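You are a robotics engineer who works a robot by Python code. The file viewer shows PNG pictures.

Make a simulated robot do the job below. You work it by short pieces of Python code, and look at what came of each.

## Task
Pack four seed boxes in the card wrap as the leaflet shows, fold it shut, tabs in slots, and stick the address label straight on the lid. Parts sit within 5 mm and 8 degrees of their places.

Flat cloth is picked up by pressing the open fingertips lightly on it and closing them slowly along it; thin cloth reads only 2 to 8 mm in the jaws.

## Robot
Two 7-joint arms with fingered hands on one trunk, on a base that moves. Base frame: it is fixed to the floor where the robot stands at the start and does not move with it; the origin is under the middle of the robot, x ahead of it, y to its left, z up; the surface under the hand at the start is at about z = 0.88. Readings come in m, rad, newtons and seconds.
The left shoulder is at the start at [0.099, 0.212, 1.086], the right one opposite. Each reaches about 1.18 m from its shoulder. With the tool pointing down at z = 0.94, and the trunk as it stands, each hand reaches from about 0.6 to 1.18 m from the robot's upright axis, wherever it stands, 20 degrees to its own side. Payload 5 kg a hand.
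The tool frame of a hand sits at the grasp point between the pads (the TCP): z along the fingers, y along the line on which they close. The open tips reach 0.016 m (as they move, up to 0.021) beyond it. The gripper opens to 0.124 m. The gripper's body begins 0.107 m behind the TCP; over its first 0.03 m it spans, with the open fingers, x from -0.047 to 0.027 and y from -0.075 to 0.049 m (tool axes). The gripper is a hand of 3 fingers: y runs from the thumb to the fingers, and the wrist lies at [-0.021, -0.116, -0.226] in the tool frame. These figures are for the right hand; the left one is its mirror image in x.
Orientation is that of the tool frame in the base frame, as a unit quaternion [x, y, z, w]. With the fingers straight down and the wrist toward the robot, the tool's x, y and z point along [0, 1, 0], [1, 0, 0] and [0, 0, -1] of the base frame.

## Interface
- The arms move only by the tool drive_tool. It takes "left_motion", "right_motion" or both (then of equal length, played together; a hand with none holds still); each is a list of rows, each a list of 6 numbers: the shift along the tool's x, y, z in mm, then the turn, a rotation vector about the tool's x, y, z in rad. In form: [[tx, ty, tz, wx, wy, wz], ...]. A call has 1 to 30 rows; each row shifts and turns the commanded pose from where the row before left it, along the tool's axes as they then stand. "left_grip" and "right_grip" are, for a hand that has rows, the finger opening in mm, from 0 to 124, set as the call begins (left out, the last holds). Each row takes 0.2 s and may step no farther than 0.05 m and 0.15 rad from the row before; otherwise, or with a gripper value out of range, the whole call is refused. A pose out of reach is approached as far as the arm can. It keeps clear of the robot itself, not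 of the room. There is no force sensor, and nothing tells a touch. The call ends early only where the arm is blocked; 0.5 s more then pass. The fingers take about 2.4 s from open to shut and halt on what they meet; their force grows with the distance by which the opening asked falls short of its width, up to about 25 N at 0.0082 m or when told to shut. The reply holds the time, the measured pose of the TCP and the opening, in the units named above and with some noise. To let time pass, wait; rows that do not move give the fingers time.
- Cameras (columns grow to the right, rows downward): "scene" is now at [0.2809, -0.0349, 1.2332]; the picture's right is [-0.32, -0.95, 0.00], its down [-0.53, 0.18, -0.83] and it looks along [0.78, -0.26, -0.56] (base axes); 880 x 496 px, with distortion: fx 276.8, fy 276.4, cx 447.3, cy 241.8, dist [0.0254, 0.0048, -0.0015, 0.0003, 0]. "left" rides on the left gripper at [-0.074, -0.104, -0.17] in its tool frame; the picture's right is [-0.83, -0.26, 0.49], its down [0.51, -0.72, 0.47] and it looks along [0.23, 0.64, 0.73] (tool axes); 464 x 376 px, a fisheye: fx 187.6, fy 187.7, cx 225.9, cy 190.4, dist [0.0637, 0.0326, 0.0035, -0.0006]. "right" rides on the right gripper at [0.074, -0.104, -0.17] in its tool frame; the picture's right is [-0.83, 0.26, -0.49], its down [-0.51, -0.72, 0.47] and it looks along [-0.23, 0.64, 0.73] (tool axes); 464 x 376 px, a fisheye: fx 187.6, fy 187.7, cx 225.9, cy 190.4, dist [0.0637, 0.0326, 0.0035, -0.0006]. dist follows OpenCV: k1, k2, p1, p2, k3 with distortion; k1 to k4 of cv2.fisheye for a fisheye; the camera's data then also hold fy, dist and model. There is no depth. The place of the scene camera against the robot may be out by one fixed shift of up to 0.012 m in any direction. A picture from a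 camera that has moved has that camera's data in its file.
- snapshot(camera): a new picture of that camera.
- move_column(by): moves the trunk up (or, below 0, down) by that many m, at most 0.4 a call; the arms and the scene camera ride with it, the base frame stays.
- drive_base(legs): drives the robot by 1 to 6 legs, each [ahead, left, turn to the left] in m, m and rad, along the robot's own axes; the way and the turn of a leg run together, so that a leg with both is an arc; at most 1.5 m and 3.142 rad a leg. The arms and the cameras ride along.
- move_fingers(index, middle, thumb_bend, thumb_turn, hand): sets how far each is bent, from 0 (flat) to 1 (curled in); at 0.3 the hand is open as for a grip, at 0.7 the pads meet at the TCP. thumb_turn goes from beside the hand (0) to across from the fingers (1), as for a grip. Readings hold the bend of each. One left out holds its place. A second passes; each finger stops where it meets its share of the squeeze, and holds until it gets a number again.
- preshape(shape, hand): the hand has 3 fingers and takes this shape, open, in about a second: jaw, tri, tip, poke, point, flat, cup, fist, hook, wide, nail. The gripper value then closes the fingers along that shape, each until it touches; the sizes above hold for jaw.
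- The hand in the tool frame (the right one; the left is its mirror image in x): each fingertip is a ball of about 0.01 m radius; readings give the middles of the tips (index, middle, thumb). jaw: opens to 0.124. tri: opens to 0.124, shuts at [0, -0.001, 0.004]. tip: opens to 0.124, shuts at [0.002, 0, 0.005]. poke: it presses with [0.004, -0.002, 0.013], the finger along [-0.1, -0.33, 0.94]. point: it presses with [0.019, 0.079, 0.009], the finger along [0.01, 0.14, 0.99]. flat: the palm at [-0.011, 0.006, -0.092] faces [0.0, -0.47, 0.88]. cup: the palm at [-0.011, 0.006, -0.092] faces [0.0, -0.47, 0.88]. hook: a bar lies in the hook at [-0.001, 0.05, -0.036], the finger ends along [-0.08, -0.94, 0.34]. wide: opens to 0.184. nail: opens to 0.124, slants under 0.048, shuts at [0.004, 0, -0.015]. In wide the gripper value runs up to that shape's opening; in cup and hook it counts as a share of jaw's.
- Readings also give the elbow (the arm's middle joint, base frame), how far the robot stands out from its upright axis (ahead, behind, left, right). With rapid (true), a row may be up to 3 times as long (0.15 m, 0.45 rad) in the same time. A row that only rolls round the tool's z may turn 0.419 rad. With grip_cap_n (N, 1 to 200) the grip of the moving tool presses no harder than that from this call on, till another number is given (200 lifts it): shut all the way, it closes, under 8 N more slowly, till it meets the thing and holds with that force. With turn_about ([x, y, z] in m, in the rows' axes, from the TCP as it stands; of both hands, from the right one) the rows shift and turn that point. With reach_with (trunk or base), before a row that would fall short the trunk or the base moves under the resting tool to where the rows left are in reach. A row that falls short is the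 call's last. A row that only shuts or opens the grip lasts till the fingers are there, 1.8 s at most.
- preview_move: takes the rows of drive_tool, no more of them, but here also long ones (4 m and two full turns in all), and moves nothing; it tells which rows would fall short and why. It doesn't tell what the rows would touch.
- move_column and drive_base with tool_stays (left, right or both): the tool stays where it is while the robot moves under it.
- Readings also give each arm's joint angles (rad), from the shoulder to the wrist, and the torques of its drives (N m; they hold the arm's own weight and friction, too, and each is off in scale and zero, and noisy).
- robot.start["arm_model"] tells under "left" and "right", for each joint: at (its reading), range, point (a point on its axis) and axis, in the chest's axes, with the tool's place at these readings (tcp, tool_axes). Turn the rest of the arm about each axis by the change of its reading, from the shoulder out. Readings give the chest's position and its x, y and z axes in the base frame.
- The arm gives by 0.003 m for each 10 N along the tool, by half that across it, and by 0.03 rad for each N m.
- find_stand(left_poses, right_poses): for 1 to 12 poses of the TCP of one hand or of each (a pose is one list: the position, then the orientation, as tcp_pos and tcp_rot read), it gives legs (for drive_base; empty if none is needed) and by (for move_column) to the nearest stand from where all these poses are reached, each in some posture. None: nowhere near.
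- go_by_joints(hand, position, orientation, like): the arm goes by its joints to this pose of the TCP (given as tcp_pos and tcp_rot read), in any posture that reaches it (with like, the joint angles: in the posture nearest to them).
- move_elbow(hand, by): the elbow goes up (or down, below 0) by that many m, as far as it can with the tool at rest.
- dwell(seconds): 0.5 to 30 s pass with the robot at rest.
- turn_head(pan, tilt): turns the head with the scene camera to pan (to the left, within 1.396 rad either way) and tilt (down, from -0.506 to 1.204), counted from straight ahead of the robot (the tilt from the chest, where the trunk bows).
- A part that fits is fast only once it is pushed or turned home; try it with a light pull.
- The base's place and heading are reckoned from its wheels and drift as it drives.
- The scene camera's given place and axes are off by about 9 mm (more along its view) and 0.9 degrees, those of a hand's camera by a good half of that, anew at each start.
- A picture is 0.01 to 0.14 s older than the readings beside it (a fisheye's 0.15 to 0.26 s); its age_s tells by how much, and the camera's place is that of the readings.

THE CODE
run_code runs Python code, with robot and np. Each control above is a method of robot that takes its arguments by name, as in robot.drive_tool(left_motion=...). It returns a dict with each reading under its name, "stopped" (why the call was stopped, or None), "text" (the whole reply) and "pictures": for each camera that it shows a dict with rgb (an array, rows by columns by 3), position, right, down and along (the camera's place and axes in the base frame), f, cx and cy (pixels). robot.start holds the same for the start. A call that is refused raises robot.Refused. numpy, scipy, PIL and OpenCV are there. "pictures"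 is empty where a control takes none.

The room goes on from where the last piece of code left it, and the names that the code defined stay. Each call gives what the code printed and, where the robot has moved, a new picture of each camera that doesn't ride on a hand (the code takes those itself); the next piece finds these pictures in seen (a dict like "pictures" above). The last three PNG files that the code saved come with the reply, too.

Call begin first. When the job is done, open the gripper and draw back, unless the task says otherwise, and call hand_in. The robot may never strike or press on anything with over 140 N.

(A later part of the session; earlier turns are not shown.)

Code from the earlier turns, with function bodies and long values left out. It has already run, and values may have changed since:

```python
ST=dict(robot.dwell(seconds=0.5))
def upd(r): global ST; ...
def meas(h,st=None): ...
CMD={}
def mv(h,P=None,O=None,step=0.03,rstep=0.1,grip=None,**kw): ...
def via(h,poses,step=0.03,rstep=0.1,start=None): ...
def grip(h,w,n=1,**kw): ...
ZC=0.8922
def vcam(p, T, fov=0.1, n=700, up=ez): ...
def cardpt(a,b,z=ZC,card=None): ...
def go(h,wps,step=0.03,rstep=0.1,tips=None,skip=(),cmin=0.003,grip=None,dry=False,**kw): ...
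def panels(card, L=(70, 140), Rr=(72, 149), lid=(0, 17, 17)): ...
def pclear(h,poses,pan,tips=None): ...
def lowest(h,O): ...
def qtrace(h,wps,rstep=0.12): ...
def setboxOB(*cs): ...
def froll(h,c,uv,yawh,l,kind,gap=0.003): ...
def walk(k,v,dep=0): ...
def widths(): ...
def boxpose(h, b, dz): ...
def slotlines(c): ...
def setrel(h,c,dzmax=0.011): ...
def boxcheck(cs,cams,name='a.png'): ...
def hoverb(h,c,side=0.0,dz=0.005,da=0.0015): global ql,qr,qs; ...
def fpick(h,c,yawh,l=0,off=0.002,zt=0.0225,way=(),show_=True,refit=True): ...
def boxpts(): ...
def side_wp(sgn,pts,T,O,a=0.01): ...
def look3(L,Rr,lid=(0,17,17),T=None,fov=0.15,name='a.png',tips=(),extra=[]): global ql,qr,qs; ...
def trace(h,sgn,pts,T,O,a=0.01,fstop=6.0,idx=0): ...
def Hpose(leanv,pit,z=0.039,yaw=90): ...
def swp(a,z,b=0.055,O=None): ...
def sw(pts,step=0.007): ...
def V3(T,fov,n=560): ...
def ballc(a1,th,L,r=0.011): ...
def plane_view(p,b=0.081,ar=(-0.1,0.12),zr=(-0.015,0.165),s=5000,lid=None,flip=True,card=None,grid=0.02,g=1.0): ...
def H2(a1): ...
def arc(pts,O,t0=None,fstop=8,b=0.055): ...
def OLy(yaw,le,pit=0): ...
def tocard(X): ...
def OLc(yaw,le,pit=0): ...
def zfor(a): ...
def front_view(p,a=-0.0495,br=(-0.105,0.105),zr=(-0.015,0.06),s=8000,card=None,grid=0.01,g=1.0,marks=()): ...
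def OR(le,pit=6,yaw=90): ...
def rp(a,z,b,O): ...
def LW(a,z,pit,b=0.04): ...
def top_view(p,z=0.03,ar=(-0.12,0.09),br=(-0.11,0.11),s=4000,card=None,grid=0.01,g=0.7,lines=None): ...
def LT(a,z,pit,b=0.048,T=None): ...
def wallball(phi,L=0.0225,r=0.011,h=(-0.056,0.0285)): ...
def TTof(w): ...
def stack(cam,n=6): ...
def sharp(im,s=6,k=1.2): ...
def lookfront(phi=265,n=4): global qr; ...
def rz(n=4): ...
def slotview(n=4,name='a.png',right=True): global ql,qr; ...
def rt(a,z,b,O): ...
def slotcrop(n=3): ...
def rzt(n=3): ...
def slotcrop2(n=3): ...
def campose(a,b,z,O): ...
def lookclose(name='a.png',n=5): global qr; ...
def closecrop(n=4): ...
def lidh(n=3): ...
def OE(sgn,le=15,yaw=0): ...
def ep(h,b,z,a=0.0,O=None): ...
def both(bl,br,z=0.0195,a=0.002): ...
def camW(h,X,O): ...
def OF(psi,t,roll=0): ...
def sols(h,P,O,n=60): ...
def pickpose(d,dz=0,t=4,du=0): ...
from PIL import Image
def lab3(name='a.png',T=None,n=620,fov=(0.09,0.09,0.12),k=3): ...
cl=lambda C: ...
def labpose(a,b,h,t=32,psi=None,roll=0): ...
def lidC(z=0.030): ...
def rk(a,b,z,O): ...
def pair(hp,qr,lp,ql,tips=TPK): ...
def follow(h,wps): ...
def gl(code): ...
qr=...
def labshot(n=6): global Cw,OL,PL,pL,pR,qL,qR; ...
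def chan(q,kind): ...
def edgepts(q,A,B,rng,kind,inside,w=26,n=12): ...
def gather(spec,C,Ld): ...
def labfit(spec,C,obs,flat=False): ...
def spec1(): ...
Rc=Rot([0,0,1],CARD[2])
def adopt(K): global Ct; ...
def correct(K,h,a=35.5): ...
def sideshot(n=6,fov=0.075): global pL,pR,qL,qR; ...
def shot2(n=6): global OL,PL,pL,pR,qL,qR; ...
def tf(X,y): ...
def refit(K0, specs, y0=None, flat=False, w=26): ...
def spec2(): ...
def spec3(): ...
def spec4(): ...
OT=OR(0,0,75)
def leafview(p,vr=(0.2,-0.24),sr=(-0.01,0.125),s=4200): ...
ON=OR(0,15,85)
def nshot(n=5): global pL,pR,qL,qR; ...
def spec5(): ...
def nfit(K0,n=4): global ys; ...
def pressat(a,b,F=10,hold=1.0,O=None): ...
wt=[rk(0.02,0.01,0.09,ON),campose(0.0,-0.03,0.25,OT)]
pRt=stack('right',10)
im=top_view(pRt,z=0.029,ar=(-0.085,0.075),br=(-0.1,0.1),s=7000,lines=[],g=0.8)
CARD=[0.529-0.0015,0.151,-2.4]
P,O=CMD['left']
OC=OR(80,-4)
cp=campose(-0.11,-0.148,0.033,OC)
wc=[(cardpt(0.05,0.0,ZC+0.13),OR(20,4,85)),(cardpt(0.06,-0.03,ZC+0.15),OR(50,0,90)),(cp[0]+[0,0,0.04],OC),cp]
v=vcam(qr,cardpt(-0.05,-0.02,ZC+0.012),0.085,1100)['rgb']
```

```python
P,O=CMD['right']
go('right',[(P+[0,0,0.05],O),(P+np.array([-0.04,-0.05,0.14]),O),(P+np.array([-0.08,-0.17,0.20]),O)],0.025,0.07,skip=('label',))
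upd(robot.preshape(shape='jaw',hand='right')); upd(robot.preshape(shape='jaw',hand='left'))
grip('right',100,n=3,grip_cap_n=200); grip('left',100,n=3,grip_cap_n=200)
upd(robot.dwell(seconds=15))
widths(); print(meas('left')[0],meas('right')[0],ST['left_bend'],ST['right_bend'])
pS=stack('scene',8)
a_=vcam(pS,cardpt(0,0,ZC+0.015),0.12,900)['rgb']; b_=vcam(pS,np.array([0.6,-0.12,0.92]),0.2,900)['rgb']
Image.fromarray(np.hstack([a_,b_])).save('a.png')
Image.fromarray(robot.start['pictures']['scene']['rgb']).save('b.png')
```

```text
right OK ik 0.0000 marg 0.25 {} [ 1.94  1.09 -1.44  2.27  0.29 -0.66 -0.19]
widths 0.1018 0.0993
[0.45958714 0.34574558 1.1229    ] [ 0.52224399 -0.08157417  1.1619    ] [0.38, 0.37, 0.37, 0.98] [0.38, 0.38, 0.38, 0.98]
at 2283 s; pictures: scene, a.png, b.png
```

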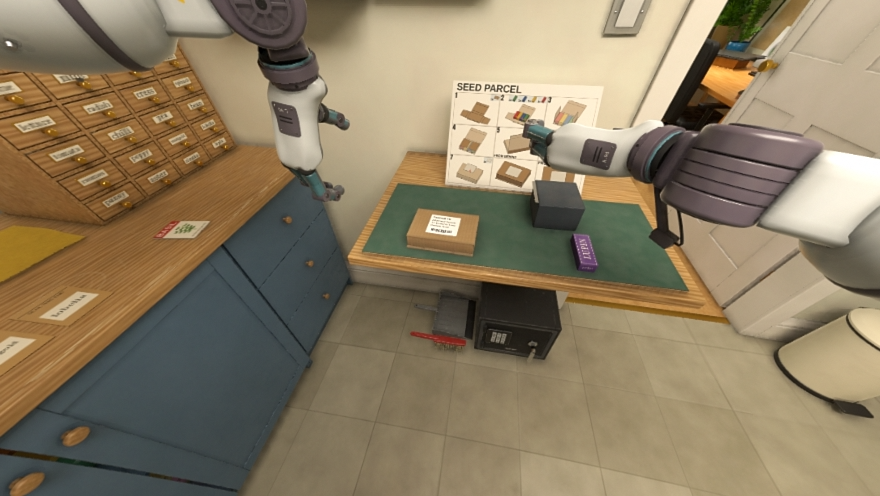

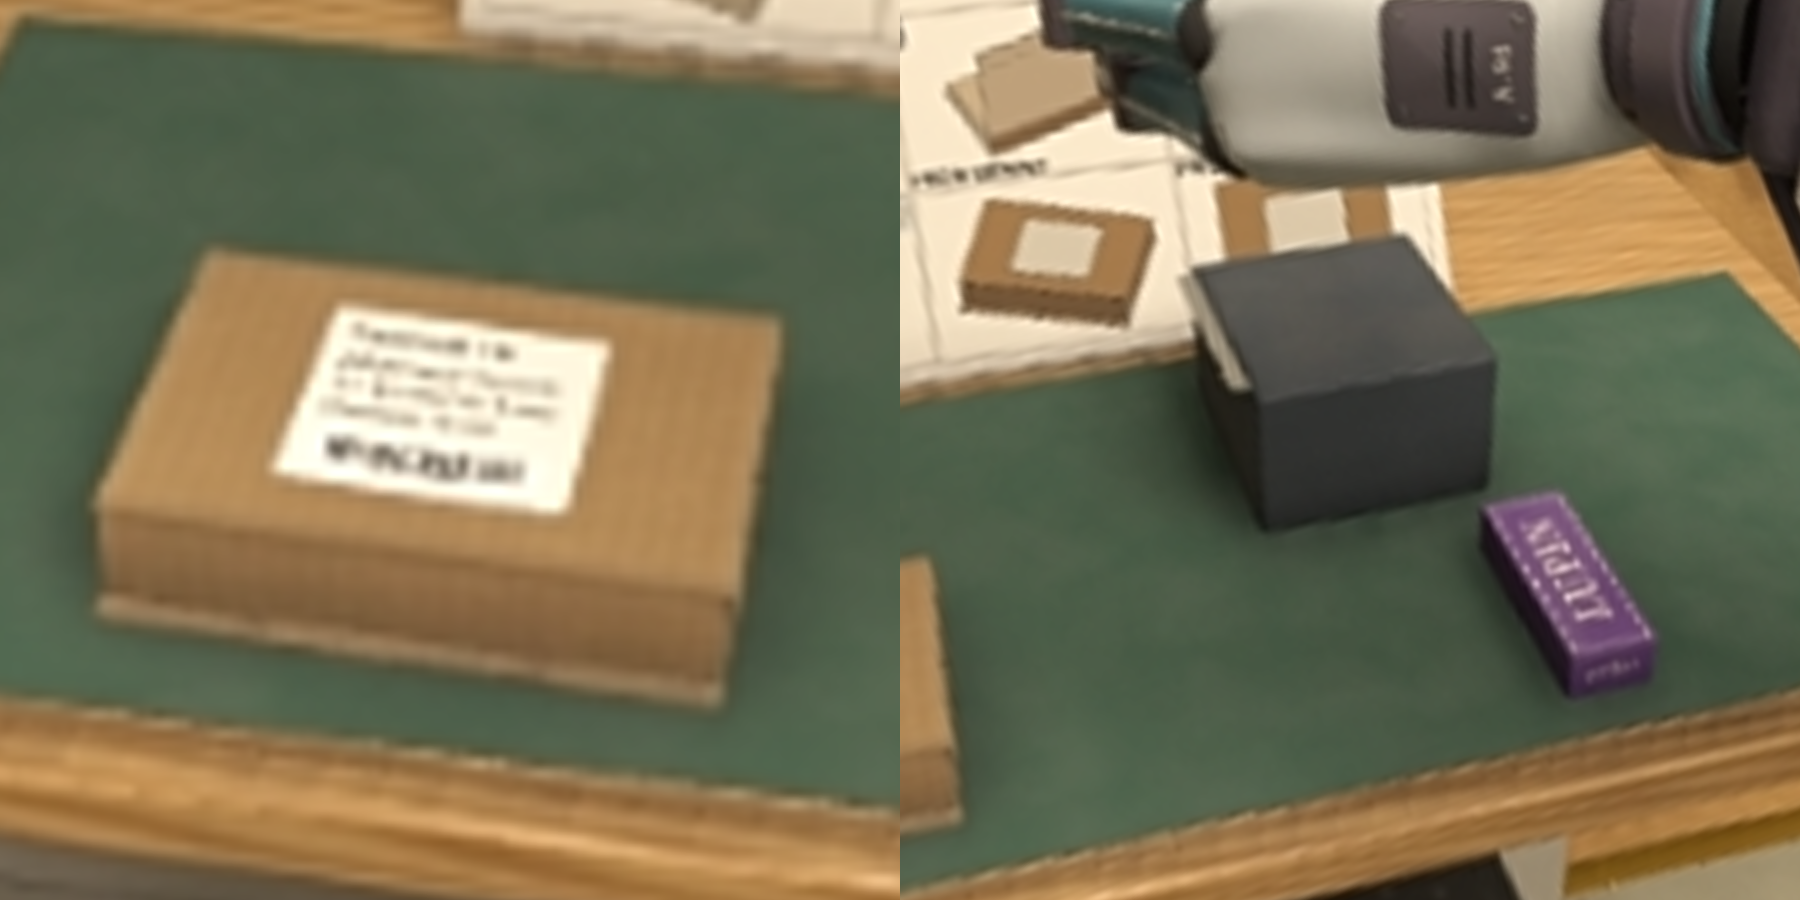

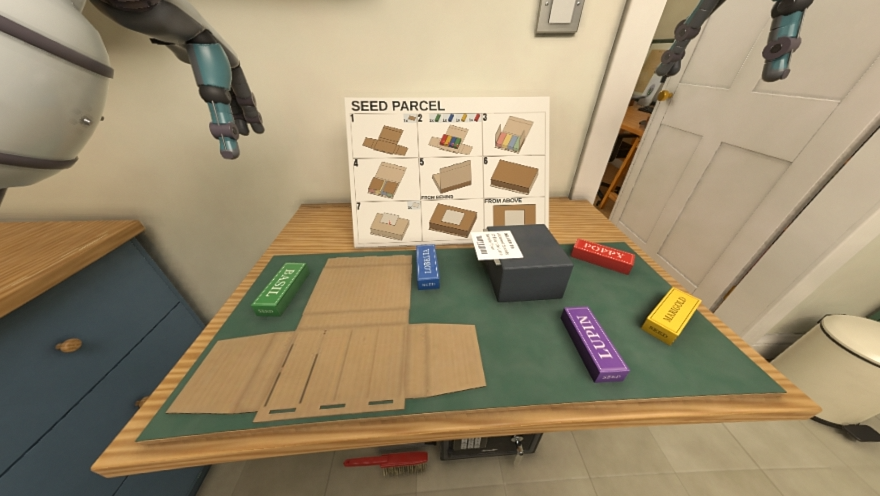

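Request:
hand_in()

```text
Handed in.
```

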